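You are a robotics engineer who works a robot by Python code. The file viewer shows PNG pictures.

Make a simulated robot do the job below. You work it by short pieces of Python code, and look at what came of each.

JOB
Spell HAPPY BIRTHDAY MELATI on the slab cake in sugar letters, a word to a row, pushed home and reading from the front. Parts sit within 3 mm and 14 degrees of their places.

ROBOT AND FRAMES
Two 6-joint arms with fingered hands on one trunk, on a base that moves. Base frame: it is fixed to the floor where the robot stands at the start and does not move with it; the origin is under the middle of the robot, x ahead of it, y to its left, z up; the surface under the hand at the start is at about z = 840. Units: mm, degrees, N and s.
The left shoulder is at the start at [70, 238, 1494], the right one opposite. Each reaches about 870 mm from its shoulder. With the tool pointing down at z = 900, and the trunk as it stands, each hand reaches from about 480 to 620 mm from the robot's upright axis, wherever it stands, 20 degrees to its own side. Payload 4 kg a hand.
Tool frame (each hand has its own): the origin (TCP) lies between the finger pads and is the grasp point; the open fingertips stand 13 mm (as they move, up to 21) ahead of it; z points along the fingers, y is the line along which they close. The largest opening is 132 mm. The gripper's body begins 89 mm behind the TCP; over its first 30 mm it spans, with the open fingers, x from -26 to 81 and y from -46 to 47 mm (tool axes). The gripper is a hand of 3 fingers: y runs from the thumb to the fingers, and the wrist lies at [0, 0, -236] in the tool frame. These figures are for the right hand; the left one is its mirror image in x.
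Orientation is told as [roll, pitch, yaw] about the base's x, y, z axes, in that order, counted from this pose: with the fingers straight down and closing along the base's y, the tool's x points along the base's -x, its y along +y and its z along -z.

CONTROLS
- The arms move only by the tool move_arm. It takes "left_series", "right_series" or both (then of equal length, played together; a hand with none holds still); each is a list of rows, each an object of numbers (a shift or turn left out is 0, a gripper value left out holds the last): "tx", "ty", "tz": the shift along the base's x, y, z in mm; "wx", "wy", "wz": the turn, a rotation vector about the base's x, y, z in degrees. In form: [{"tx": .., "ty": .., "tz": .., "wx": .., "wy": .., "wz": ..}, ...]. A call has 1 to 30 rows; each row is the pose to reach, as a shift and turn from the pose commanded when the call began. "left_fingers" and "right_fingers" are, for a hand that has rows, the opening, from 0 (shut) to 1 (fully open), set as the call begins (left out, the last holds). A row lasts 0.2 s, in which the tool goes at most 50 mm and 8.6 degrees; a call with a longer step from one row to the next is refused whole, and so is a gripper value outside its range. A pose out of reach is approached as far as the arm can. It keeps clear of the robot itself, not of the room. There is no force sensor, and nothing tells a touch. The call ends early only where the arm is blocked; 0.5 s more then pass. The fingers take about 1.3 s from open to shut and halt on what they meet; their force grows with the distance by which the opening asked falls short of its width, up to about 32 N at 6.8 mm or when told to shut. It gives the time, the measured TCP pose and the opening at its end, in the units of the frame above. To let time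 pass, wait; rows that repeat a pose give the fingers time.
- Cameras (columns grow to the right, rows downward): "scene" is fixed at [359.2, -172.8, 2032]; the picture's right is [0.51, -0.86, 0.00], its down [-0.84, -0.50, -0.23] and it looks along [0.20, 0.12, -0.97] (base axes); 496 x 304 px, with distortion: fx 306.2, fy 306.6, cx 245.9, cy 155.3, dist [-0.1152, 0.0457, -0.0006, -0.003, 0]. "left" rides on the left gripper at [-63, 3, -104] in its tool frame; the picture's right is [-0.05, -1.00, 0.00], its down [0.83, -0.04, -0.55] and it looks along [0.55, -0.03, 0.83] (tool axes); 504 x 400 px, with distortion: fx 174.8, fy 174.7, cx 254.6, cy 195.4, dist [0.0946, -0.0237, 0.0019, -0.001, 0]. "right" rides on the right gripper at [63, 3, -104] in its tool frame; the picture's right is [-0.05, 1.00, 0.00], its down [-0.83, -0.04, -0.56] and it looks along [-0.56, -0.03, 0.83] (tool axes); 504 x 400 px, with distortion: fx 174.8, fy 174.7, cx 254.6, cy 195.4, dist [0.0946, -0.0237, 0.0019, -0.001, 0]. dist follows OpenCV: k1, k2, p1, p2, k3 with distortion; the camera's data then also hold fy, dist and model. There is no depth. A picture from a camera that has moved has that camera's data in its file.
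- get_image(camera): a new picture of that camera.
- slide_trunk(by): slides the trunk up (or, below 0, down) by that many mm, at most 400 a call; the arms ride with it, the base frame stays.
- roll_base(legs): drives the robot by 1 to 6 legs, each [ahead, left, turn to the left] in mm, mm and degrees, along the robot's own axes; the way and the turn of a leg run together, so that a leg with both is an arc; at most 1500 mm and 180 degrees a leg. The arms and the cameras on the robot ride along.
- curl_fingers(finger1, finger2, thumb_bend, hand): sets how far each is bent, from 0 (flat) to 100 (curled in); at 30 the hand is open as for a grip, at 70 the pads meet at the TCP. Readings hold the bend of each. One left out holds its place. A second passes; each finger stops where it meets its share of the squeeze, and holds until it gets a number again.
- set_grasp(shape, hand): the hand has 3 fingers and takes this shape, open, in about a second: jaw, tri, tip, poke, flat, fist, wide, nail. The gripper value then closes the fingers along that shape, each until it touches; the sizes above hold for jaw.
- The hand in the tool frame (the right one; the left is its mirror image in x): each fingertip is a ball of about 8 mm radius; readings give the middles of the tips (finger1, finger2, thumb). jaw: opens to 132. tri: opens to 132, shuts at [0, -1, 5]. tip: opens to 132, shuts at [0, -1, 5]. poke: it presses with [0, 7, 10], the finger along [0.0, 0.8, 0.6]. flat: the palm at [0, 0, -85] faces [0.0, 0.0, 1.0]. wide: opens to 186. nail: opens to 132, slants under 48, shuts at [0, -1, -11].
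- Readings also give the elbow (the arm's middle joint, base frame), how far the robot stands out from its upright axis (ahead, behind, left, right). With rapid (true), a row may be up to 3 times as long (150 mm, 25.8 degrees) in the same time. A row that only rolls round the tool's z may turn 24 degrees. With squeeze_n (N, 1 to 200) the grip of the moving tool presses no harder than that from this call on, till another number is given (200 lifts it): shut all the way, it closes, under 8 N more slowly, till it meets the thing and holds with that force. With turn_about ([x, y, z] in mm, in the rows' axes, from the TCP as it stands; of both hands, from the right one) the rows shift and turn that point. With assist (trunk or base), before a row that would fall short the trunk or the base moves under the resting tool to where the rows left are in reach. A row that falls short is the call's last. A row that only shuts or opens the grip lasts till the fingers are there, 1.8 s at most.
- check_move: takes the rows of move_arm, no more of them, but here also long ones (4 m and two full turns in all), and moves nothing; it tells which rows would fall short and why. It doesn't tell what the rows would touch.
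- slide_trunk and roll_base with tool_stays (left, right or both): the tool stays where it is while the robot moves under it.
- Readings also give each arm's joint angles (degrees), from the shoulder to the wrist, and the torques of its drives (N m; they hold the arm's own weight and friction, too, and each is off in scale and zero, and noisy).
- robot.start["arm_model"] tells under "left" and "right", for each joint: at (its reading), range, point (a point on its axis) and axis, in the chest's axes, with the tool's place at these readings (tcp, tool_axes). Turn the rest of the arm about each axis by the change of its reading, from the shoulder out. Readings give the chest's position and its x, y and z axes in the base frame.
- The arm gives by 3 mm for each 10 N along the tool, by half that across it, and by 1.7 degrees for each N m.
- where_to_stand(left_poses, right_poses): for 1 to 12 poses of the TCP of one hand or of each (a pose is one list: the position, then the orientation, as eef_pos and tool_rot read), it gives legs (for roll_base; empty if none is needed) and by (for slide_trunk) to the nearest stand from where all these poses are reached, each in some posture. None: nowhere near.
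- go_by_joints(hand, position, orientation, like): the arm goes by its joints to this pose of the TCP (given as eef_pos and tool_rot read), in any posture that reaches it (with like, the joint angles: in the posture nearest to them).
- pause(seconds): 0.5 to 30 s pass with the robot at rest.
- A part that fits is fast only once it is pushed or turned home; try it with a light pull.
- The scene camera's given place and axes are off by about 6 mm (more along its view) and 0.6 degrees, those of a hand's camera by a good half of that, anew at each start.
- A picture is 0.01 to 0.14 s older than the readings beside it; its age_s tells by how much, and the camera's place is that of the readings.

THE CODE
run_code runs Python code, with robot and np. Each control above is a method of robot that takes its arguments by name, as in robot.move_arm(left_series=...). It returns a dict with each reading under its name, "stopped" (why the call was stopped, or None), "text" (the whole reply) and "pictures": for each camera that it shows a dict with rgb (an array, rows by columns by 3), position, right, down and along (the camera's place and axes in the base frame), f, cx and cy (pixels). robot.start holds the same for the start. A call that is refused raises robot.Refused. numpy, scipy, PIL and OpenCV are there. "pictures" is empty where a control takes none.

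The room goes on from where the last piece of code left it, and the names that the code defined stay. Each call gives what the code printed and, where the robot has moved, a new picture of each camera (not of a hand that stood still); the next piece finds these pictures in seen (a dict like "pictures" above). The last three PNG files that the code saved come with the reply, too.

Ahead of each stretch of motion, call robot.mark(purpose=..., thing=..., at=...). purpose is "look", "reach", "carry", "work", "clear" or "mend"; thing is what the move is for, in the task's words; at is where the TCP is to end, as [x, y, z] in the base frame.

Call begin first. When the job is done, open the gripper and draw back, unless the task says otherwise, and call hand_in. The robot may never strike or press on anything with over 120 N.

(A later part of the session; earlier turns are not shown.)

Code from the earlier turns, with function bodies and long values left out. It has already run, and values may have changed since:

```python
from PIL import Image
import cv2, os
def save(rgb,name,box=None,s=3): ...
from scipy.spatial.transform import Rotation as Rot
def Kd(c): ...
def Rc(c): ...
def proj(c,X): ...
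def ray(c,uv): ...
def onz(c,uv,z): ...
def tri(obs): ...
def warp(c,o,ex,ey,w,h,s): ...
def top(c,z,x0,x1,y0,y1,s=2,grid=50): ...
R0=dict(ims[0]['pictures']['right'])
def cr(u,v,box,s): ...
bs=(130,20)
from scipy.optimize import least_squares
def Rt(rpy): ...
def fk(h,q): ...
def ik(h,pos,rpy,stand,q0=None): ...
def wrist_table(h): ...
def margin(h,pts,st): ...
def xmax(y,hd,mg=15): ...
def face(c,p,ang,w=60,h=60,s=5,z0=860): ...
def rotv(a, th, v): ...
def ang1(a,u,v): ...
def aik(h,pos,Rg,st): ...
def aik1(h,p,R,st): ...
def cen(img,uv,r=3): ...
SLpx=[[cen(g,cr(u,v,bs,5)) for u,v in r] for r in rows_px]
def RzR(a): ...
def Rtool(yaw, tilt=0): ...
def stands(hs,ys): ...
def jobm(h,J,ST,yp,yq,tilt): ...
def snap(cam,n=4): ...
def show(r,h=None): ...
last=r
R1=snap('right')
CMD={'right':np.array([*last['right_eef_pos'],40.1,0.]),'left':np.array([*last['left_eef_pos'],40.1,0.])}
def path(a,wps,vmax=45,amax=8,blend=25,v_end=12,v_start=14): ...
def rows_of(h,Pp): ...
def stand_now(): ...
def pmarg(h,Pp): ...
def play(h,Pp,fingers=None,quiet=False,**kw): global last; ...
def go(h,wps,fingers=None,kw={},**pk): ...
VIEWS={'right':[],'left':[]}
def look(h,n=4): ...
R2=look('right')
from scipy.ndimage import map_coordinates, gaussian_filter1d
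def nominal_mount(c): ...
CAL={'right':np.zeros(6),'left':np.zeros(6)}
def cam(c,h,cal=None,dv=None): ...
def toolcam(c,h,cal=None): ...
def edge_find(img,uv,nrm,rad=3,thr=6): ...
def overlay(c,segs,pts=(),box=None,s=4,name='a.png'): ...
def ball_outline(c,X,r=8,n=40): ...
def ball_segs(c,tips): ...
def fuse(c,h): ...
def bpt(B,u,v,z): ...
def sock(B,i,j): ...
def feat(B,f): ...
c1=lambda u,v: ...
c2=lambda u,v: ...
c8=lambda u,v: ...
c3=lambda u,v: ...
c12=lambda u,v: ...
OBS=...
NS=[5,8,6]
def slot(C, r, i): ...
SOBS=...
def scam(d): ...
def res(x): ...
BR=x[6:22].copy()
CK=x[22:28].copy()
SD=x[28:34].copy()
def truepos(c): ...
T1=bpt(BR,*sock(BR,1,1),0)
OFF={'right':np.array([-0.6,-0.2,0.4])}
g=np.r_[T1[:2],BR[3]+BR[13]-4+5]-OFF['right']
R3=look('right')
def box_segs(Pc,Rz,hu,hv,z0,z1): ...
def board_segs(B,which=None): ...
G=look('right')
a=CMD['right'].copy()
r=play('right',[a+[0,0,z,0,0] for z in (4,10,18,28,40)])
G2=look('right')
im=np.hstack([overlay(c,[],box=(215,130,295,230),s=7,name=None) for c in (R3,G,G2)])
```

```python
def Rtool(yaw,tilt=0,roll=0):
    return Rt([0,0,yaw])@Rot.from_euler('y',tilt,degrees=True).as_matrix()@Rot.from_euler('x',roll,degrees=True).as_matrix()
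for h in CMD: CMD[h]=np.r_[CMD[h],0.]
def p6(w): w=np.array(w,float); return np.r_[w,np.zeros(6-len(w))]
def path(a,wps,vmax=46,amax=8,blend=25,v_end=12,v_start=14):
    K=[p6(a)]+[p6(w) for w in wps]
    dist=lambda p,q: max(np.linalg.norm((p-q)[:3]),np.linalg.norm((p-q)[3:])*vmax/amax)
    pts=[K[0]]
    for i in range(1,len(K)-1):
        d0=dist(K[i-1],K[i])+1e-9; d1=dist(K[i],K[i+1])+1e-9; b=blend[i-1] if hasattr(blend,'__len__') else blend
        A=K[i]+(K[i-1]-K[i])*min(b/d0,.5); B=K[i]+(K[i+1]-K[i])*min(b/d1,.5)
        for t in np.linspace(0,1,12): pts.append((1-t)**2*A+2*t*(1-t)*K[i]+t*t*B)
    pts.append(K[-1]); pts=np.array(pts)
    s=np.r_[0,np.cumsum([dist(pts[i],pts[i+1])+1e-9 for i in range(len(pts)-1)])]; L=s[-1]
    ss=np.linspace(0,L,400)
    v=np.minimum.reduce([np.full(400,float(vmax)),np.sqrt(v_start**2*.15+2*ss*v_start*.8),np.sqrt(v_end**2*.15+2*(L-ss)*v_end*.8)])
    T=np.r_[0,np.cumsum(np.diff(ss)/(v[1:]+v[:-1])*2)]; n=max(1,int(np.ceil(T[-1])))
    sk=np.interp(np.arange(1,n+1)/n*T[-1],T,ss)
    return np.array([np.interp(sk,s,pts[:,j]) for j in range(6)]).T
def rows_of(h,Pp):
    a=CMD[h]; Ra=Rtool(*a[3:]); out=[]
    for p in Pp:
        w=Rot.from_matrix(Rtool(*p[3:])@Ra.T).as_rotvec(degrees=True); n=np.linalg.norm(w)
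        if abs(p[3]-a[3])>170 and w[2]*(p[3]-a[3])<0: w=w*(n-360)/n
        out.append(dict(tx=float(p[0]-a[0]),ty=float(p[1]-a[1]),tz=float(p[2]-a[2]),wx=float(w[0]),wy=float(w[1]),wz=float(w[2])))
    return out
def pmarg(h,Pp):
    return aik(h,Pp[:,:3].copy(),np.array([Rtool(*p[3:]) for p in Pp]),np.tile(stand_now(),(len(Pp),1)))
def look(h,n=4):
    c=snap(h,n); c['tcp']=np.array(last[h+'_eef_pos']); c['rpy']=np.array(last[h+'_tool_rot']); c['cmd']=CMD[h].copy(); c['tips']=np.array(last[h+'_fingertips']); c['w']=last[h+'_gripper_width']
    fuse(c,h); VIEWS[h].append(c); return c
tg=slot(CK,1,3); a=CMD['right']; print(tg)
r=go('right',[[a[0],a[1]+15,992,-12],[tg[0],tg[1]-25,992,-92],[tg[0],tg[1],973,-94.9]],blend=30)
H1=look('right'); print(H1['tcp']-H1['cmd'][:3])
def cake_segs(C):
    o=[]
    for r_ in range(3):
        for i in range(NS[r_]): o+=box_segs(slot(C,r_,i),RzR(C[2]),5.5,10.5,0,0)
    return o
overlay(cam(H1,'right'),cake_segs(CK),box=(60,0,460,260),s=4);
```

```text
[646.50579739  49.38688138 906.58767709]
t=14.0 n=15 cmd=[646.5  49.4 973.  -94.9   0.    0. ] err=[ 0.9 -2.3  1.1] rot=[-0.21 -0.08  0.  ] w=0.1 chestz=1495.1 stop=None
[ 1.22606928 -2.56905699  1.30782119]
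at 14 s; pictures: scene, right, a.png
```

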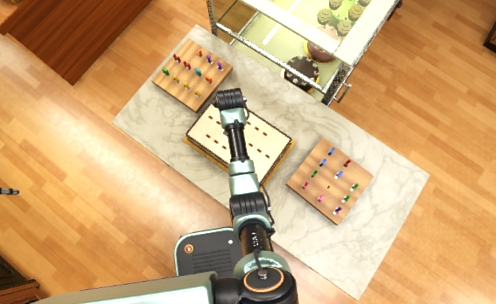

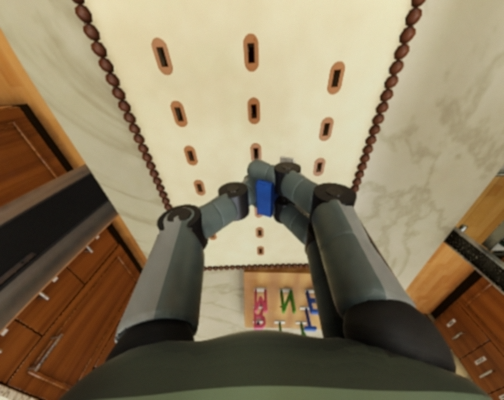

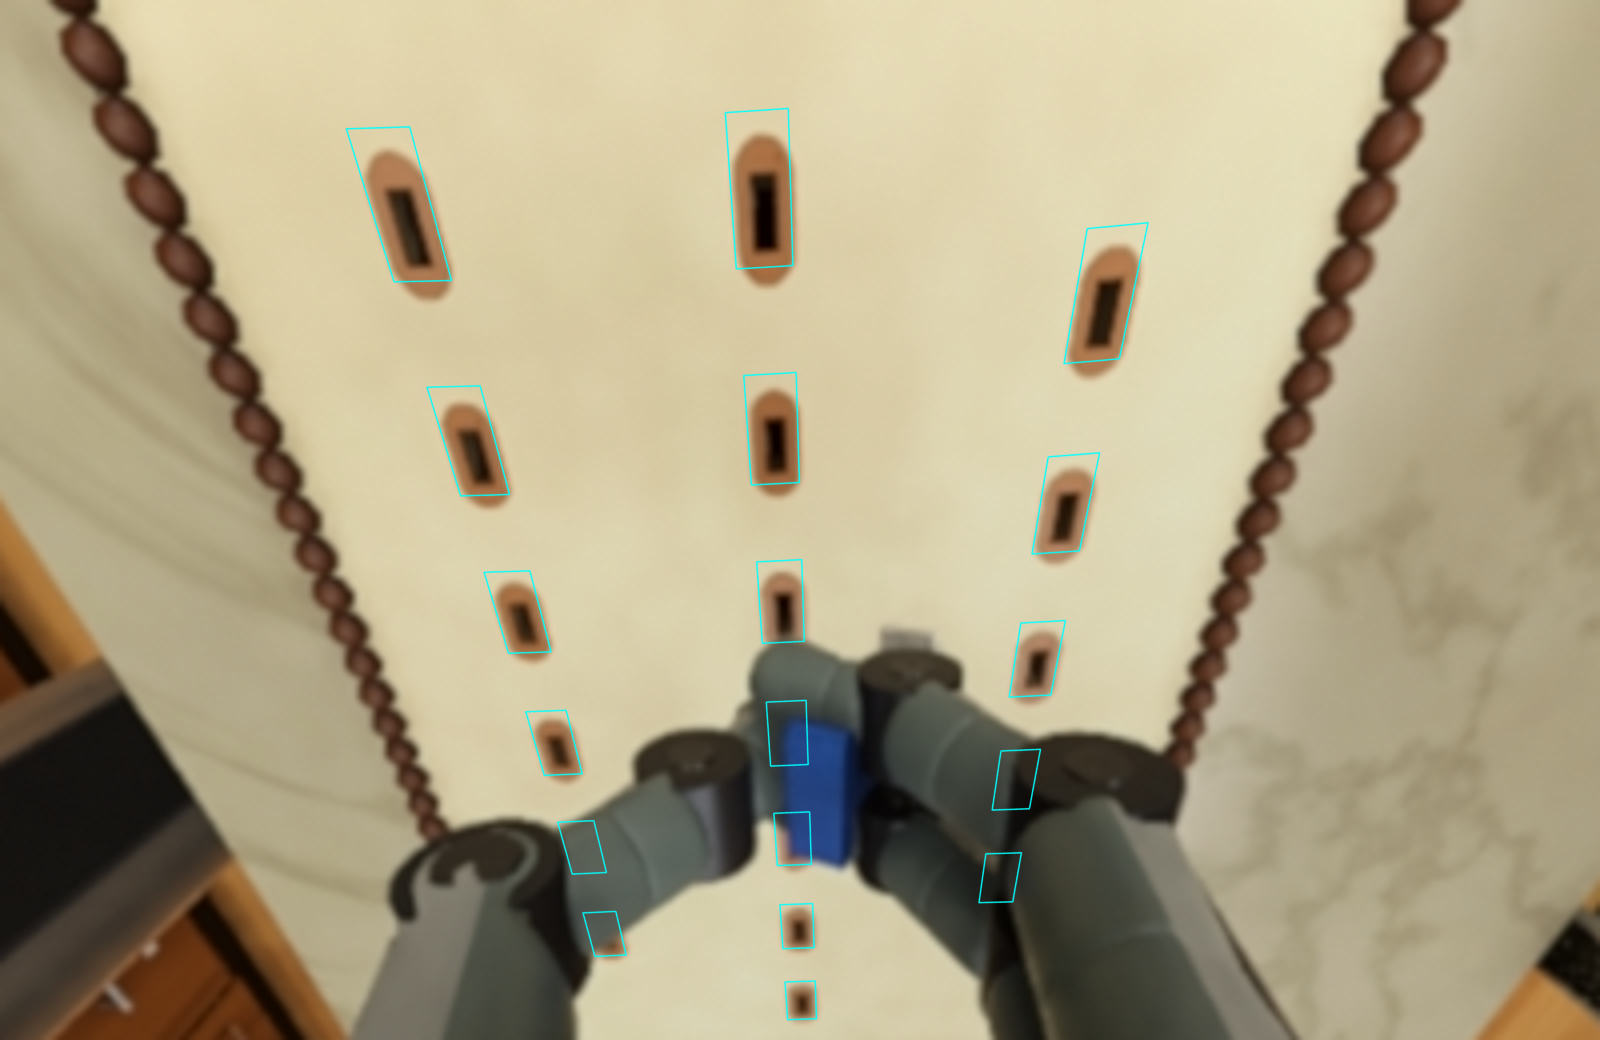

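```python
print(last['right_fingertips'],last['right_bend'])
H1b=snap('right',12); H1['rgb']=H1b['rgb']
im=overlay(H1,[],box=(215,140,315,235),s=12,name='a.png')
tc=toolcam(R1,'right'); tips=[[12,74.2,5],[-12,74.2,5],[0,-75.3,4.3]]
i1=overlay(tc,ball_segs(tc,tips),box=(115,165,185,225),s=10,name=None); i2=overlay(tc,ball_segs(tc,tips),box=(330,145,400,215),s=10,name=None)
tc=toolcam(R3,'right'); i3=overlay(tc,ball_segs(tc,[[12,26,5],[-12,26,5],[0,-26,4.7]]),box=(190,145,330,215),s=10,name=None)
Image.fromarray(np.vstack([np.hstack([np.pad(i1,((0,100),(0,0),(0,0))),i2]),i3])).save('b.png')
save(H1['rgb'],'c.png',(235,265,335,340),12)
```

```text
[[12.5, 1.3, 3.9], [-12.0, 2.0, 4.8], [-0.2, -3.3, 1.5]] [73.0, 73.0, 72.0]
at 14 s; pictures: a.png, b.png, c.png
```

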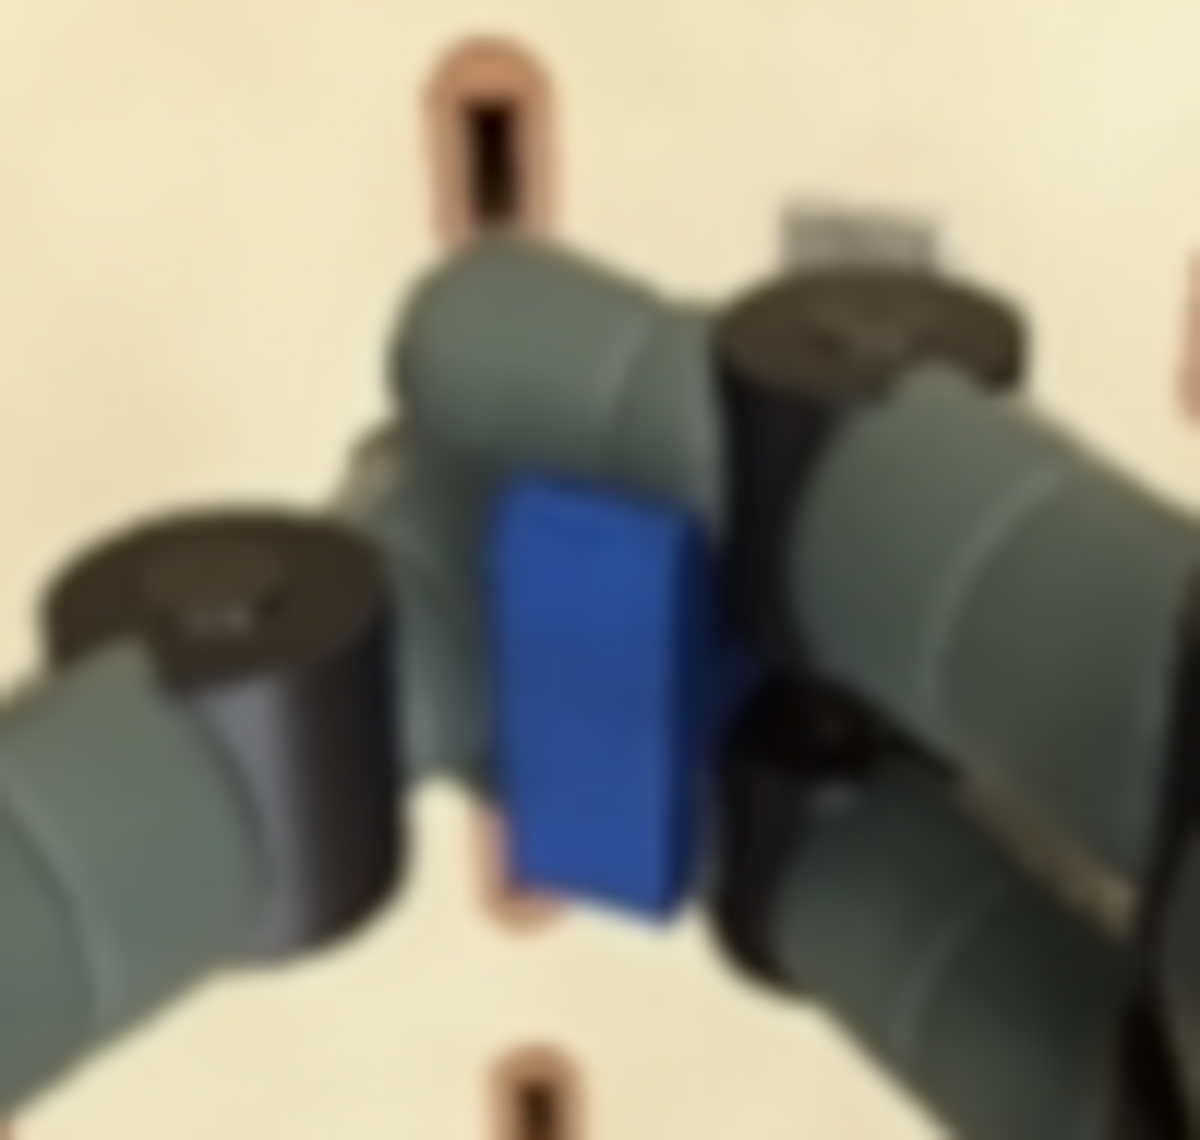

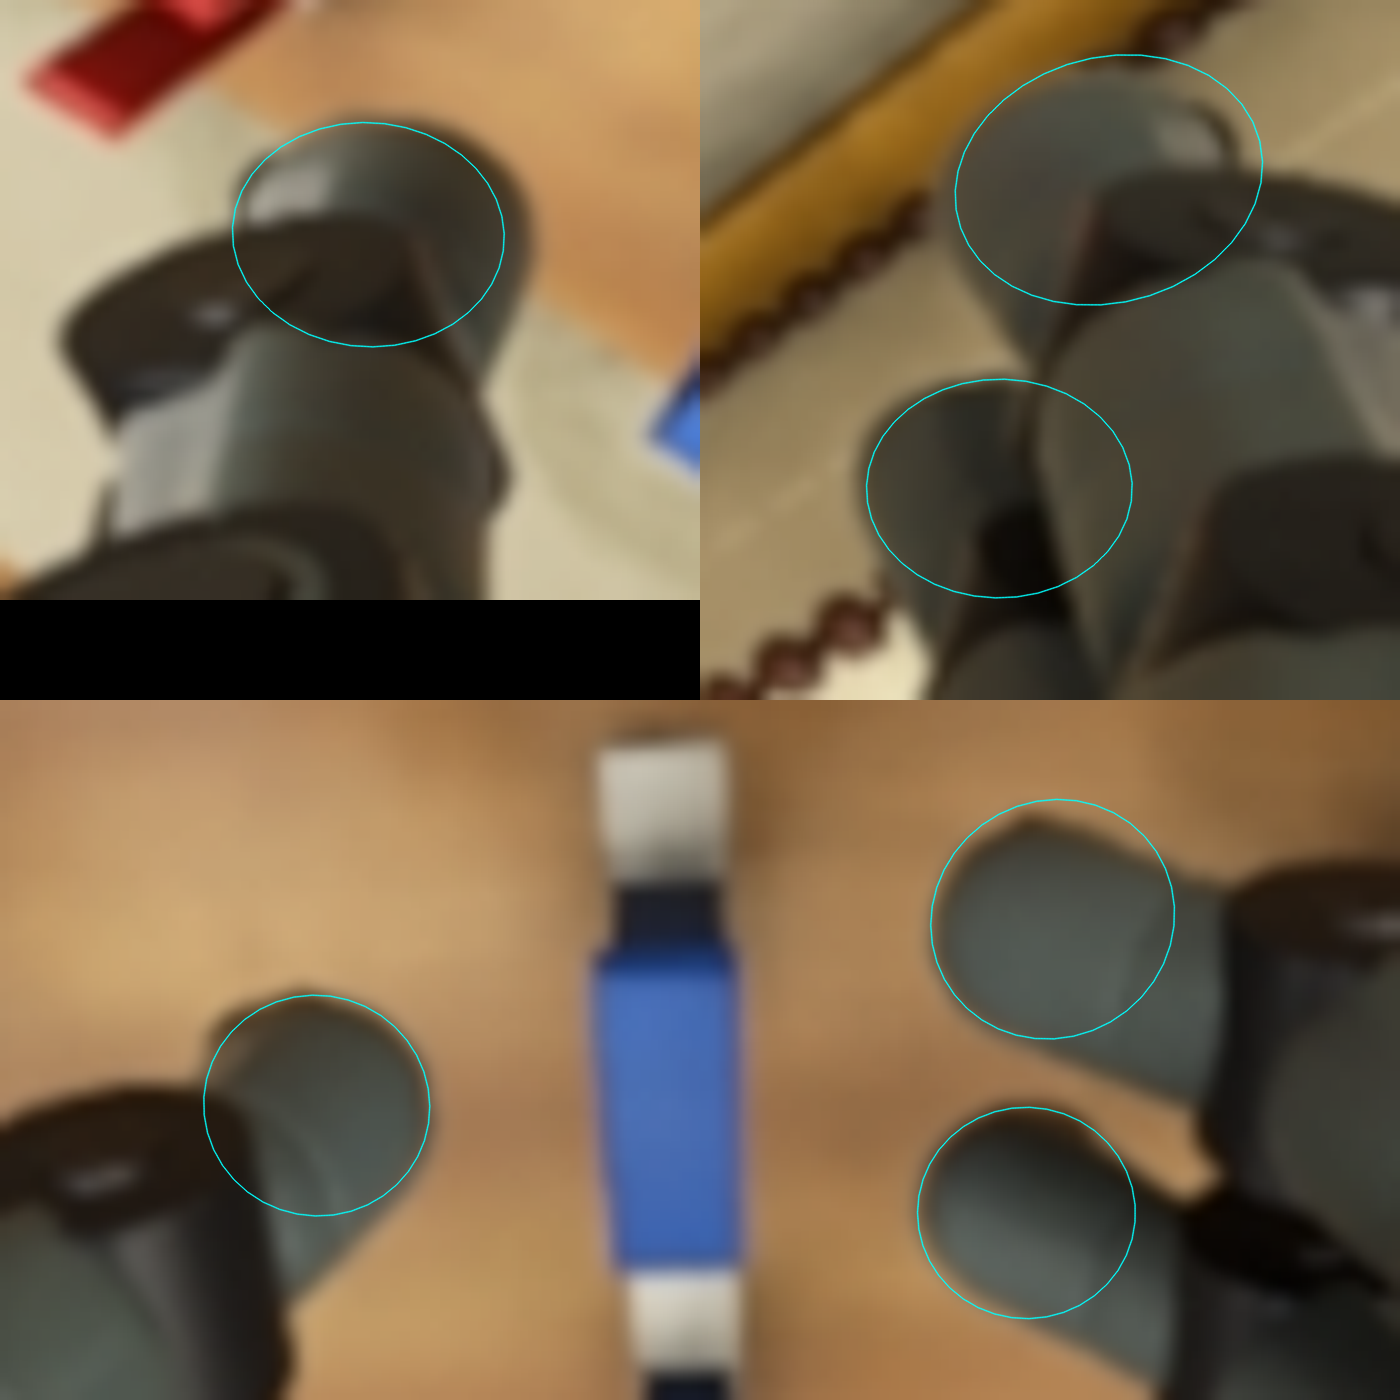

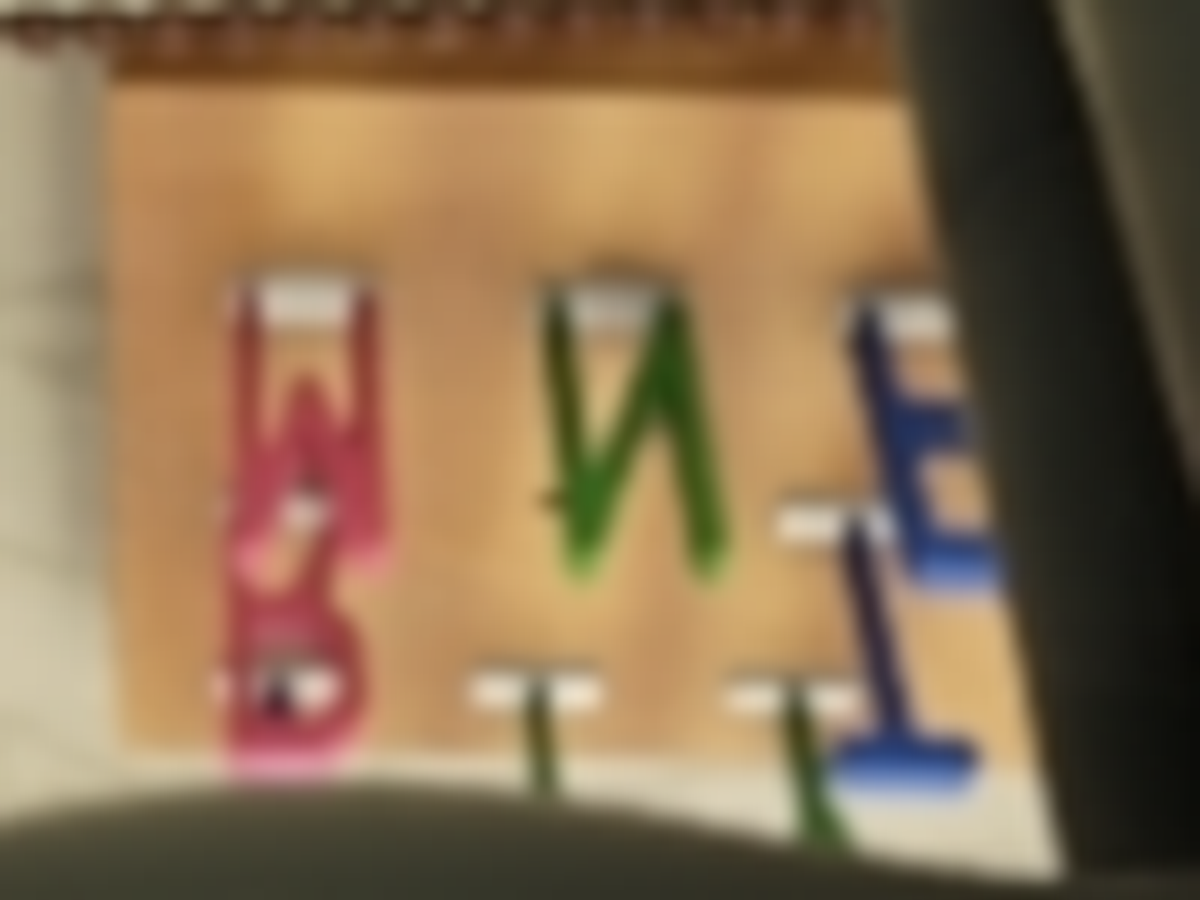

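```python
def find_slots(c,C,it=3,maxd=330,skip=()):
    out={}; Rz=RzR(C[2]); s=3; W,Hh=32,22
    for r_ in range(3):
        for i in range(NS[r_]):
            if (r_,i) in skip: continue
            p=slot(C,r_,i); ok=np.linalg.norm(p-c['position'])<maxd
            for k in range(it):
                if not ok: break
                uv=proj(c,[p+Rz@[a*Hh/2,b*W/2,0] for a in(-1,1) for b in(-1,1)])
                if uv.min()<1 or uv[:,0].max()>c['rgb'].shape[1]-2 or uv[:,1].max()>c['rgb'].shape[0]-2: ok=False; break
                o=p-Rz[:,1]*(W/2-.5/s)-Rz[:,0]*(Hh/2-.5/s); im=warp(c,o,Rz[:,1],Rz[:,0],W,Hh,s).astype(float); b=im[...,2]+im[...,1]
                bd=np.r_[b[0],b[-1],b[:,0],b[:,-1]]; bg=np.median(bd); al=np.clip(((bg-b)/bg-.08)/.22,0,1)
                ar=al.sum()/s/s
                if ar<50: ok=False; break
                yy,xx=np.mgrid[:al.shape[0],:al.shape[1]]
                p=o+Rz[:,1]*(al*xx).sum()/al.sum()/s+Rz[:,0]*(al*yy).sum()/al.sum()/s
            if ok and 130<ar<260 and bd.min()>.8*bg and bg>200: out[(r_,i)]=proj(c,p)[0]
    return out
H1['slots']=find_slots(cam(H1,'right'),CK); R1['slots']=find_slots(cam(R1,'right'),CK,maxd=420); print(list(H1['slots']),list(R1['slots']))
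# inner tip edges (u at the widest point), by sub-pixel edge search along the sphere's inner arc
def tip_pts(c,h,tips):
    tc=toolcam(c,h); out=[]
    for X in tips:
        X=np.array(X,float); uv=proj(tc,ball_outline(tc,X,8,60)); ce=proj(tc,X)[0]; n=uv-ce; n/=np.linalg.norm(n,axis=1,keepdims=True)
        inward=proj(tc,X*[1,0,1])[0]-ce; inward/=np.linalg.norm(inward); k=n@inward>.6
        e,ok=edge_find(c['rgb'],uv[k],n[k],rad=4); out.append((X,e[ok]))
    return out
def tip_res(tc,TP,rad):
    o=[]
    for X,e in TP:
        v=ray(tc,e); d=np.linalg.norm(np.cross(v,X-tc['position']),axis=1); o+=list((d-rad[int(X[1]<0)])/.5/np.sqrt(len(e)/2))
    return o
TPR=tip_pts(R0,'right',[[12,74.2,5],[-12,74.2,5],[0,-75.3,4.3]])+tip_pts(R3,'right',[[12,26,5],[-12,26,5],[0,-26,4.7]])
c5=lambda u,v: cr(u,v,(100,20),5)
OBS+=[(3,('f',0,0,-1,-1),c5(153,246)),(3,('f',0,0,-1,1),c5(235,245)),(3,('f',0,0,1,1),c5(312,478)),(3,('f',1,0,-1,-1),c5(314,661)),(3,('f',1,0,-1,1),c5(375,660)),(3,('f',1,0,1,1),c5(420,805))]
c10=lambda u,v: cr(u-0,v-700,(190,145),10)
OBS+=[(3,('f',1,1,-1,-1),c10(597,746)),(3,('f',1,1,-1,1),c10(726,740)),(3,('t',1,1,1,-1),c10(616,1272)),(3,('t',1,1,1,1),c10(742,1270))]
cH=lambda u,v: cr(u,v,(235,265),12)
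OBS+=[(4,('c',-1,1),cH(108,84)),(4,('c',-1,-1),cH(118,752))]
V=[R0,R1,R2,R3,H1]
def res(x):
    cal=x[:6]; B=x[6:22]; C=x[22:28]; sd=x[28:34]; rad=x[34:36]; dv=x[36:].reshape(-1,6)
    cs=[cam(c,'right',cal,d) for c,d in zip(V,dv)]; o=[]
    for k,f,uv in OBS: o+=list((proj(cs[k],feat(B,f))[0]-uv)/.35)
    for k,r_,i,uv in SOBS[6:]: o+=list((proj(cs[k],slot(C,r_,i))[0]-uv)/.35)
    for c,v in zip(cs,V):
        if v.get('slots'): o+=list(((proj(c,[slot(C,*k) for k in v['slots']])-np.array(list(v['slots'].values())))/.2).ravel())
    sc=scam(sd)
    o+=list(((proj(sc,[slot(C,r_,i) for r_ in range(3) for i in range(NS[r_])])-np.vstack(SLpx))/.15).ravel())
    for f,uv in [(('c',-1,-1),(1040,1022)),(('c',1,-1),(1217,782)),(('c',-1,1),(781,820)),(('c',1,1),(963,587))]: o+=list((proj(sc,feat(B,f))[0]-cr(*uv,bs,5))/.5)
    o+=tip_res(toolcam(R2,'right',cal),TPR,rad)+list((rad-8)/.6)
    o+=list(cal/[2.5,2.5,2.5,.35,.35,.35])+list(sd/[5,5,8,.5,.5,.5])+list((dv/[.5,.5,.5,.1,.1,.1]).ravel())
    return np.array(o)
s=least_squares(res,np.r_[CAL['right'],BR,CK,SD,8,8,np.zeros(6*len(V))],loss='soft_l1'); x=s.x; sd_=np.sqrt(np.diag(np.linalg.inv(s.jac.T@s.jac)))
print('cal',x[:6].round(2),sd_[:6].round(2)); print('B',x[6:22].round(2),sd_[6:22].round(2)); print('C',x[22:28].round(2),sd_[22:28].round(2)); print('scene',x[28:34].round(2),'rad',x[34:36]); print(x[36:].reshape(-1,6).round(2))
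print((res(x)[:2*len(OBS)]*.35).round(1)); print(s.cost)
CAL['right']=x[:6].copy(); BR=x[6:22].copy(); CK=x[22:28].copy(); SD=x[28:34].copy()
for c,d in zip(V,x[36:].reshape(-1,6)): c['dv']=d
print((proj(cam(H1,'right'),[slot(CK,*k) for k in H1['slots']])-np.array(list(H1['slots'].values()))).round(2).tolist())
# letter frame: origin at the middle of the foot's underside, axes = tool axes when upright (z down)
def fit_pose(c,h,pts,x0,prior=None):
    tc=toolcam(c,h); X=np.array([p for p,_ in pts],float); uv=np.array([u for _,u in pts])
    def f(x):
        o=((proj(tc,x[:3]+X@Rot.from_rotvec(x[3:],degrees=True).as_matrix().T)-uv)/.4).ravel()
        return np.r_[o,(x-x0)/(prior if prior is not None else 100)]
    s=least_squares(f,x0); return s.x,np.sqrt(np.diag(np.linalg.inv(s.jac.T@s.jac))),(s.fun[:-6]*.4).round(1)
cT=lambda u,v: cr(u,v,(215,140),12)
pts=[((11.5,-5,-42.7),cT(500,478)),((11.5,5,-42.7),cT(688,520)),((-12,-5,-42),cT(515,885)),((-12,5,-42),cT(665,925)),((13.8,-5.3,0),cT(782,198)),((13.8,5.3,0),cT(940,212))]
print(fit_pose(H1,'right',pts,np.array([0,25,30,-30,0,0.])))
```

```text
[(0, 0), (0, 1), (1, 1), (1, 2), (1, 6), (1, 7), (2, 0), (2, 1), (2, 2), (2, 3)] [(2, 2), (2, 3), (2, 4), (2, 5)]
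cal [ 1.97 -2.15 -3.42  0.1  -0.19 -0.16] [0.5  0.5  0.73 0.1  0.09 0.1 ]
B [ 685.51 -357.53   -8.78  867.91  239.08  250.24   56.07   75.19    0.33   -9.73    3.17   13.86    5.39   43.6    12.72    4.98] [0.64 0.53 0.12 0.93 0.84 0.84 0.28 0.39 0.44 0.28 0.86 0.1  0.07 0.65 0.17 0.1 ]
C [644.71  29.05  -4.89 908.9   38.09  66.29] [0.53 0.54 0.11 0.78 0.1  0.18]
scene [ 2.39  2.36 -8.83  0.07 -0.28 -0.05] rad [8.09586718 7.97781804]
[[-0.1   0.07 -0.02  0.01 -0.    0.01]
 [ 0.02  0.55  0.34  0.08  0.08 -0.05]
 [ 0.6  -0.57 -0.35 -0.12  0.08  0.03]
 [-0.21 -0.04 -0.14 -0.   -0.01 -0.04]
 [-0.13 -0.04  0.2  -0.07  0.01  0.04]]
[-0.3 -0.2  0.  -0.  -0.2  0.   0.1  0.6  0.1  0.3 -0.1  0.2 -0.6  0.3  0.2  0.1 -0.   0.4  0.1 -0.4  0.2 -0.5  0.  -0.5 -0.2 -0.   0.3 -0.1  0.6  0.2 -0.3 -0.   0.  -0.5  0.6 -0.2 -0.1  0.2  0.4
  0.2 -0.3  0.1 -0.   0.1  0.4  0.1  0.2  0.  -0.5 -0.  -0.1 -0.  -0.2 -0.3  0.2 -0.2 -0.   0.  -0.   0.  -0.   0.1  0.1 -0.2  0.1  0.1  0.2  0.4 -0.   0.  -0.6 -0.  -0.2  0.1  0.4 -0.4  0.4 -0.
 -0.4 -0.   0.3  0.  -0.8 -0.3  0.3  0.3 -0.4 -0.  -0.1 -0.1  0.1 -0.1  0.4 -0.  -0.7  0.3 -0.   0.2  0.1 -0.4  0.3  0.2 -0.1  0.3 -0.4 -0.1  0.1 -0.3 -0.2  0.3  0.1 -0.1]
42.833097613271505
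[[-0.01, -0.01], [-0.08, 0.08], [-0.09, -0.03], [0.07, -0.0], [0.01, 0.02], [0.13, 0.08], [0.01, -0.02], [-0.05, -0.03], [0.07, 0.02], [0.03, -0.08]]
(array([  1.04762639,  21.53715954,  16.78697941, -25.3942631 ,  -5.1140699 ,   1.11897258]), array([0.39546821, 0.26295691, 0.70935775, 0.38964854, 0.43489063, 0.57023791]), array([-0.4,  0.4,  0.2, -0.1, -0.9, -0.6,  1.1, -0. , -0.3, -0.1,  0.4,  0.3]))
at 14 s; pictures: none, as the robot has not moved
```

```python
LP6,_,_=fit_pose(H1,'right',pts,np.array([0,25,30,-30,0,0.]))
def tool_for(lp,pos,yaw):
    "tool pose that puts the held letter upright with its foot at pos"
    Rl=Rot.from_rotvec(lp[3:],degrees=True).as_matrix(); R=Rt([0,0,yaw])@Rl.T
    e=Rot.from_matrix(Rt([0,0,yaw]).T@R).as_euler('ZYX',degrees=True)
    out=np.r_[np.array(pos)-R@lp[:3],yaw-e[0],e[1],e[2]]
    assert np.allclose(Rtool(*out[3:]),R,atol=1e-6); return out
st=stand_now(); print(st)
for k in ((1,3),(2,4)):
    for dz in (0,25):
        p=tool_for(LP6,slot(CK,*k)+[0,0,dz],CK[2]-90); print(k,p.round(1))
        for z in (1494,1450,1400,1350): print('   ',z,aik1('right',p[:3],Rtool(*p[3:]),[*st[:3],z]))
```

```text
[72.4, -130.8, np.float64(40.08799109150094), 1495.1]
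(1, 3) [633.9  45.8 933.1 -94.9   5.2  25.4]
    1494 (array([ 50.,   7.,   0.,  14.,  24., -82.,  31.]), np.float64(-3.7))
    1450 (array([ 40.,   7.,   0.,  39.,  25., -97.,  38.]), np.float64(3.9))
    1400 (array([  38.,    8.,    0.,   53.,   27., -107.,   42.]), np.float64(7.9))
    1350 (array([  38.,    9.,    0.,   62.,   29., -115.,   47.]), np.float64(-0.1))
(1, 3) [633.9  45.8 958.1 -94.9   5.2  25.4]
    1494 (array([ 43.,   7.,   0.,  31.,  25., -92.,  35.]), np.float64(0.7))
    1450 (array([  39.,    8.,    0.,   47.,   26., -102.,   40.]), np.float64(7.8))
    1400 (array([  38.,    8.,    0.,   58.,   28., -111.,   45.]), np.float64(3.7))
    1350 (array([  39.,    9.,    0.,   65.,   30., -119.,   49.]), np.float64(-3.8))
(2, 4) [561.3 -24.4 933.1 -94.9   5.2  25.4]
    1494 (array([  17.,   10.,    0.,   68.,   30., -101.,   41.]), np.float64(13.9))
    1450 (array([  16.,   11.,    0.,   77.,   32., -108.,   45.]), np.float64(6.8))
    1400 (array([  17.,   12.,    0.,   85.,   35., -116.,   50.]), np.float64(-0.6))
    1350 (array([  18.,   14.,    0.,   92.,   39., -122.,   56.]), np.float64(-7.5))
(2, 4) [561.3 -24.4 958.1 -94.9   5.2  25.4]
    1494 (array([  16.,   11.,    0.,   73.,   31., -105.,   44.]), np.float64(9.8))
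    1450 (array([  16.,   12.,    0.,   81.,   34., -112.,   48.]), np.float64(3.0))
    1400 (array([  17.,   13.,    0.,   89.,   37., -119.,   53.]), np.float64(-4.1))
    1350 (array([  20.,   14.,    0.,   94.,   42., -126.,   59.]), np.float64(-10.7))
at 14 s; pictures: none, as the robot has not moved
```

```python
from scipy.ndimage import distance_transform_edt
W_=10.2; H0=5.6; H1_=41.1; SR=2.5
def arc(cx,cy,rx,ry,a0,a1,n=10): t=np.radians(np.linspace(a0,a1,n)); return list(zip(cx+rx*np.cos(t),cy+ry*np.sin(t)))
hm=(H0+H1_)/2
FONT={'T':[[(-W_,H1_),(W_,H1_)],[(0,H1_),(0,H0-2)]]}
GS=8
def letter_sdf(L):
    uu,hh=np.meshgrid(np.arange(-20,20,1/GS),np.arange(-5,50,1/GS)); p=np.stack([uu,hh],-1); d=np.full(uu.shape,99.)
    for st in FONT[L]:
        st=np.array(st,float)
        for a,b in zip(st[:-1],st[1:]):
            t=np.clip(((p-a)@(b-a))/max((b-a)@(b-a),1e-9),0,1); d=np.minimum(d,np.linalg.norm(p-a-t[...,None]*(b-a),axis=-1))
    return d-SR
SDF={}
def sdf(L,u,h):
    if L not in SDF: SDF[L]=letter_sdf(L)
    return map_coordinates(SDF[L],[(np.asarray(h)+5)*GS,(np.asarray(u)+20)*GS],order=1,cval=9)
FU,FV,FH,TH=13.75,5.25,3.0,4.95
def solid(L,Pp,e=.25):  # Pp in (u,w,h)
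    return ((sdf(L,Pp[...,0],Pp[...,2])<-e)&(abs(Pp[...,1])<TH-e)&(Pp[...,2]>FH-1))|((abs(Pp[...,0])<FU-e)&(abs(Pp[...,1])<FV-e)&(Pp[...,2]>e)&(Pp[...,2]<FH-e))
def model_edges(L,cp):
    "edge points and tangents in (u,w,h) seen from camera place cp (same frame)"
    sdf(L,[0],[0]); cs,_=cv2.findContours((SDF[L]<0).astype(np.uint8),cv2.RETR_LIST,cv2.CHAIN_APPROX_NONE); Pts=[];T=[]
    for c in cs:
        c=gaussian_filter1d(c[:,0,:]/GS-[20,5],3,axis=0,mode='wrap'); t=np.roll(c,-2,0)-np.roll(c,2,0); t/=np.linalg.norm(t,axis=1,keepdims=True)+1e-9
        n=np.c_[t[:,1],-t[:,0]]; n*=np.sign(sdf(L,*(c+n*.5).T)-sdf(L,*(c-n*.5).T))[:,None]; c=c-n*sdf(L,*c.T)[:,None]
        for k in range(0,len(c),10):
            if c[k,1]<FH: continue
            for w in(-TH,TH): Pts.append([c[k,0],w,c[k,1]]); T.append([t[k,0],0,t[k,1]])
        f=((cp[[0,2]]-c)*n).sum(1)
        for k in np.where(f*np.roll(f,-1)<0)[0]:
            if c[k,1]>FH:
                for w in(-3,-1.5,0,1.5,3): Pts.append([c[k,0],w,c[k,1]]); T.append([0,1,0])
    def face(ax,s,half): return s*cp[ax]>half
    for h in (0,FH):
        topv=cp[2]>FH if h else cp[2]<0
        for s in(-1,1):
            if face(1,s,FV)!=topv:
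                for u in np.linspace(-12,12,17): Pts.append([u,s*FV,h]); T.append([1,0,0])
            if face(0,s,FU)!=topv:
                for w in np.linspace(-3.5,3.5,7): Pts.append([s*FU,w,h]); T.append([0,1,0])
    Pts=np.array(Pts,float); T=np.array(T,float); d=cp-Pts; d/=np.linalg.norm(d,axis=1,keepdims=True)
    vis=~solid(L,Pts[:,None]+d[:,None]*np.arange(.5,50,.5)[None,:,None]).any(1)
    return Pts[vis],T[vis]
def lframe(lp,side):
    "letter (u,w,h) -> tool; side=+1 when the letter's right is the tool's +x"
    return Rot.from_rotvec(lp[3:],degrees=True).as_matrix()@np.diag([side,-side,-1.]),lp[:3]
def hand_hides(tc,X,tips):
    "rough capsules of the distal links"
    hid=np.zeros(len(X),bool); cp=tc['position']
    for t in tips:
        t=np.array(t,float); sg=-1 if abs(t[0])<6 else 1
        for k,(dy,dz,r) in enumerate([(0,0,8),(7,-4,8),(14,-8,9),(20,-12,11),(27,-20,9.5),(34,-28,10),(42,-36,13)]):
            c=t+[0,sg*dy,dz] if sg>0 else t+[0,-dy*.8,dz*1.3]
            v=X-cp; Ln=np.linalg.norm(v,axis=1); v=v/Ln[:,None]; s=np.minimum(v@(c-cp),Ln)
            hid|=np.linalg.norm(cp+v*s[:,None]-c,axis=1)<r+.3
    return hid
def fit_letter(c,tc,L,side,lp0,prior,tips=None,rads=(4,2.5,1.5,1.5),free=None,thr=4):
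    lp=np.array(lp0,float); lp0=lp.copy()
    for rad in rads:
        R,t=lframe(lp,side); Pm,T=model_edges(L,R.T@(tc['position']-t))
        if tips is not None: k=~hand_hides(tc,Pm@R.T+t,tips); Pm,T=Pm[k],T[k]
        uv=proj(tc,Pm@R.T+t); d=proj(tc,(Pm+.5*T)@R.T+t)-uv; ln=np.linalg.norm(d,axis=1); n=np.c_[d[:,1],-d[:,0]]/(ln[:,None]+1e-9)
        e,ok=edge_find(c['rgb'],uv,n,rad,thr); ok&=ln>.08
        wgt=np.sqrt(np.clip(ln/np.percentile(ln,80),0,1))
        def f(x):
            R,t=lframe(x,side); r=((proj(tc,Pm[ok]@R.T+t)-e[ok])*n[ok]).sum(1)/.5
            return np.r_[np.sign(r)*np.sqrt(np.log1p(r*r))*wgt[ok]*.8,(x-lp0)/prior]
        s=least_squares(f,lp); lp=s.x
    R,t=lframe(lp,side); rr=((proj(tc,Pm[ok]@R.T+t)-e[ok])*n[ok]).sum(1)
    return lp,dict(sd=np.sqrt(np.diag(np.linalg.inv(s.jac.T@s.jac))),n=int(ok.sum()),med=np.median(abs(rr)),uv=proj(tc,Pm@R.T+t))
def dots(c,uv,box,s=10,name=None):
    im=overlay(c,[],box=box,s=s,name=None)
    for p in uv: cv2.circle(im,tuple(np.round(((p-np.array(box[:2])+.5)*s-.5)*16).astype(int).tolist()),24,(0,255,255),-1,cv2.LINE_AA,4)
    if name: Image.fromarray(im).save(name)
    return im
ims=[]
for c,l0 in ((R3,[0,0,43,0,0,0]),(G,[0,0,43,0,0,0]),(G2,[0,2,43,-4,0,0]),(H1,LP6)):
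    tc=toolcam(c,'right'); lp,info=fit_letter(c,tc,'T',-1,l0,np.array([3,3,3,6,6,6.]),tips=c['tips']); print(lp.round(1),info['sd'].round(1),info['n'],info['med'].round(2))
    ims.append(dots(c,info['uv'],(240,140,280,220) if c is not H1 else (240,145,300,225),9))
Image.fromarray(np.hstack(ims)).save('a.png')
print(cam(R3,'right')['ptool'],BR[3])
```

```text
[-0.5 -0.7 42.7 -0.1  1.   0.1] [0.4 0.1 1.  0.2 0.5 0.5] 144 0.18
[-0.6 -0.5 41.2 -2.1 -0.3  0.9] [0.4 0.2 0.9 0.3 0.7 0.6] 100 0.08
[-0.3  1.4 41.8 -4.5  2.8  2.6] [0.4 0.2 0.9 0.3 0.6 0.8] 101 0.15
[ -1.   23.7  21.2 -28.1  -1.4   0.5] [0.5 0.7 0.7 1.  0.5 0.6] 78 0.17
[ 657.04336376 -362.09699737  911.50194791] 867.9059500879629
at 14 s; pictures: a.png
```

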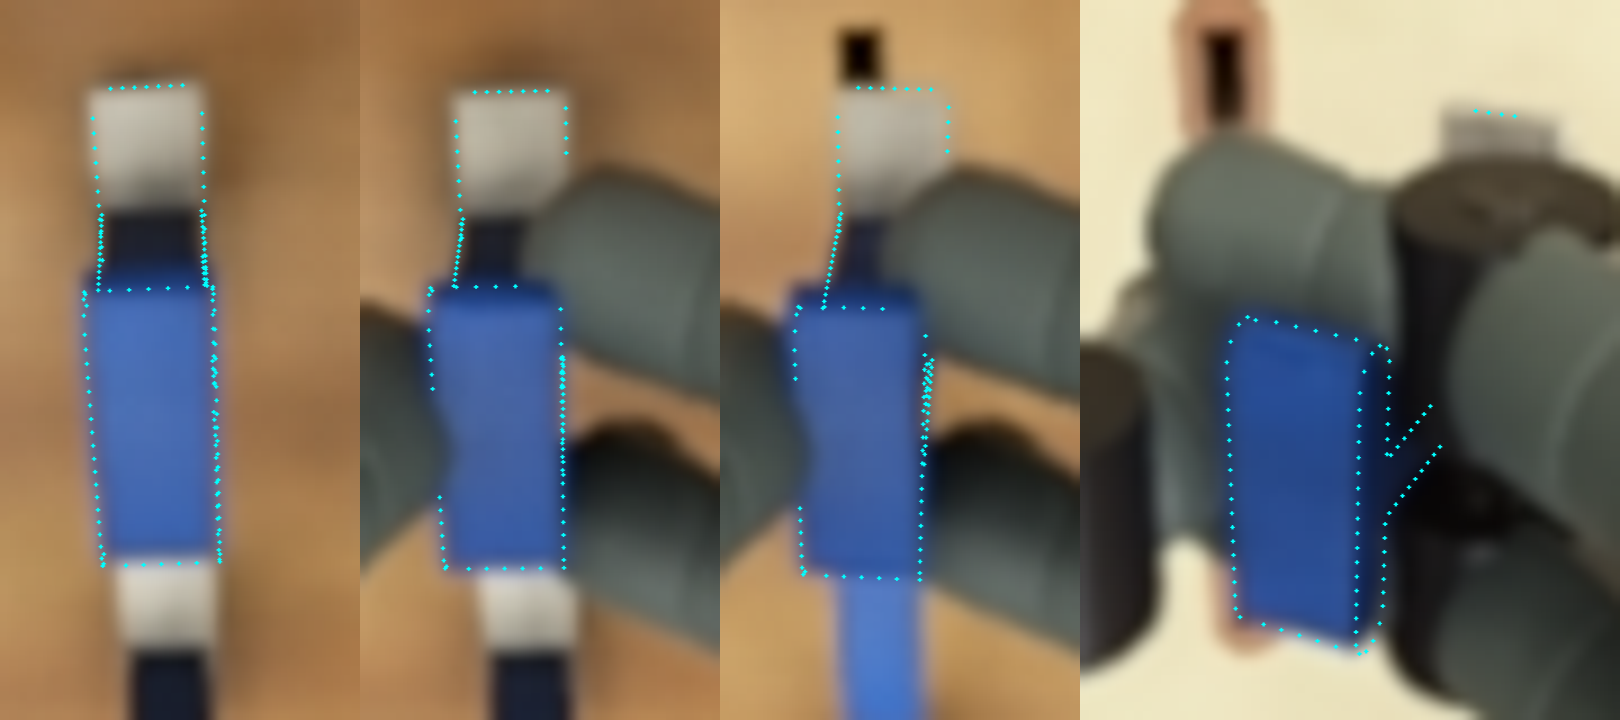

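```python
def chroma(c,wv):
    d=dict(c); g=c['rgb'].astype(float)@np.array(wv,float); d['rgb']=np.repeat(g[...,None],3,2); return d
def board_lp(B,i,j):
    p=bpt(B,*sock(B,i,j),0); return p
def world_fit(c,L,p,ang,prior=(1.5,1.5,1,2,2,2),tips=None,h='right',img=None,**k):
    "fit a standing letter; ang = direction of the letter's right. Uses a frame like the tool's at the letter."
    cc=cam(c,h); Rf=RzR(ang)@np.diag([1,-1,-1.]); tc=dict(cc); M=Rc(cc)@Rf
    tc.update(position=Rf.T@(cc['position']-p),right=M[0],down=M[1],along=M[2])
    return fit_letter(img or c,tc,L,1,np.zeros(6),np.array(prior,float),**k)
for W_,SR,H1_ in ((10.2,2.5,41.1),(10.5,2.5,41.1),(10.8,2.5,41.1),(10.4,2.8,40.8),(11,2.2,41.4)):
    FONT['T']=[[(-W_,H1_),(W_,H1_)],[(0,H1_),(0,3)]]; SDF.clear(); print(W_,SR)
    for c,i in ((R1,1),(R1,2)):
        lp,info=world_fit(c,'T',board_lp(BR,i,1),BR[2],prior=(1.5,1.5,2,2,2,2),rads=(2,1.5,1.5)); print('   ',lp.round(1),info['n'],info['med'].round(2))
    lp,info=fit_letter(chroma(H1,[-1,0,1]),toolcam(H1,'right'),'T',-1,[0,22.5,19,-27,-2,0],np.array([3,3,3,6,6,6.]),tips=H1['tips'],rads=(2,1.5,1.5)); print('   H1',lp.round(1),info['n'],info['med'].round(2))
    lp,info=fit_letter(H1,toolcam(H1,'right'),'T',-1,[0,22.5,19,-27,-2,0],np.array([3,3,3,6,6,6.]),tips=H1['tips'],rads=(2,1.5,1.5)); print('   H1 rgb',lp.round(1),info['n'],info['med'].round(2))
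W_,SR,H1_=10.5,2.5,41.1; FONT['T']=[[(-W_,H1_),(W_,H1_)],[(0,H1_),(0,3)]]; SDF.clear()
lp,info=world_fit(R1,'T',board_lp(BR,1,1),BR[2],rads=(2,1.5,1.5)); i1=dots(R1,info['uv'],(168,62,218,112),14)
lp,info=fit_letter(H1,toolcam(H1,'right'),'T',-1,[0,22.5,19,-27,-2,0],np.array([3,3,3,6,6,6.]),tips=H1['tips'],rads=(2,1.5,1.5))
R_,t_=lframe(lp,-1); Pm,_=model_edges('T',R_.T@(toolcam(H1,'right')['position']-t_)); i2=dots(H1,proj(toolcam(H1,'right'),Pm@R_.T+t_),(245,150,305,220),10)
Image.fromarray(np.hstack([i1,i2])).save('a.png')
def faceview(c,h,p,ang,s=10,w=40,hh=50,off=TH):
    cc=cam(c,h); ex=RzR(ang)[:,0]; n=RzR(ang)[:,1]; sg=np.sign((cc['position']-p)@n)
    im=np.ascontiguousarray(warp(cc,p+n*sg*off+[0,0,hh-2]-ex*w/2,ex,[0,0,-1],w,hh,s))
    for u in range(-15,16,5): cv2.line(im,(int((u+w/2)*s),0),(int((u+w/2)*s),8),(0,255,255),1)
    for z in range(0,46,5): cv2.line(im,(0,int((hh-2-z)*s)),(8 if z%10 else 16,int((hh-2-z)*s)),(0,255,255),1)
    return im
Image.fromarray(np.vstack([np.hstack([faceview(H1,'right',board_lp(BR,i,j),BR[2]) for i,j in ((0,2),(2,2),(0,1),(2,1))]),np.hstack([faceview(c,'right',board_lp(BR,i,j),BR[2]) for c,i,j in ((R3,0,2),(R3,1,0),(R1,2,0),(R3,0,0))])])).save('b.png')
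```

```text
10.2 2.5
    [ 0.3  0.2 -1.8 -0.3  0.4 -0.1] 133 0.19
    [ 1.3  0.5 -0.6 -0.2 -0.2  0. ] 166 0.37
   H1 [ -0.7  22.1  20.9 -25.7  -2.4  -0.4] 74 0.24
   H1 rgb [ -1.1  23.7  21.4 -28.1  -1.5  -0.1] 80 0.18
10.5 2.5
    [ 0.4  0.3 -1.3 -0.2  0.3 -0.2] 136 0.17
    [ 1.2  0.5 -1.2 -0.4  1.2  0.2] 164 0.33
   H1 [ -0.7  22.   21.4 -25.5  -1.7  -0.4] 75 0.27
   H1 rgb [ -1.2  23.7  22.2 -28.   -0.7   0.2] 77 0.15
10.8 2.5
    [ 0.6  0.5 -0.2 -0.1  0.1 -0. ] 136 0.15
    [ 1.3  0.5 -0.7 -0.4  1.2  0.2] 165 0.34
   H1 [ -0.3  21.5  20.4 -24.8  -1.5  -0.1] 69 0.19
   H1 rgb [ -1.4  23.6  22.9 -27.8  -0.    0.8] 74 0.12
10.4 2.8
    [ 0.6  0.5 -0.4 -0.2  0.1  0.1] 132 0.18
    [ 1.4  0.6 -0.6 -0.3  1.   0.2] 164 0.33
   H1 [ -0.7  21.3  21.8 -24.5  -1.2  -0.2] 76 0.2
   H1 rgb [ -1.5  23.3  23.1 -27.4  -0.1   0.1] 82 0.21
11 2.2
    [ 0.5  0.3 -0.8 -0.2  0.3 -0.1] 136 0.15
    [ 1.1  0.5 -1.1 -0.4  1.4  0.1] 165 0.33
   H1 [ -0.2  21.8  19.7 -25.3  -2.2  -0.2] 68 0.17
   H1 rgb [ -1.2  24.1  22.1 -28.6  -0.5   0.8] 70 0.1
at 14 s; pictures: a.png, b.png
```

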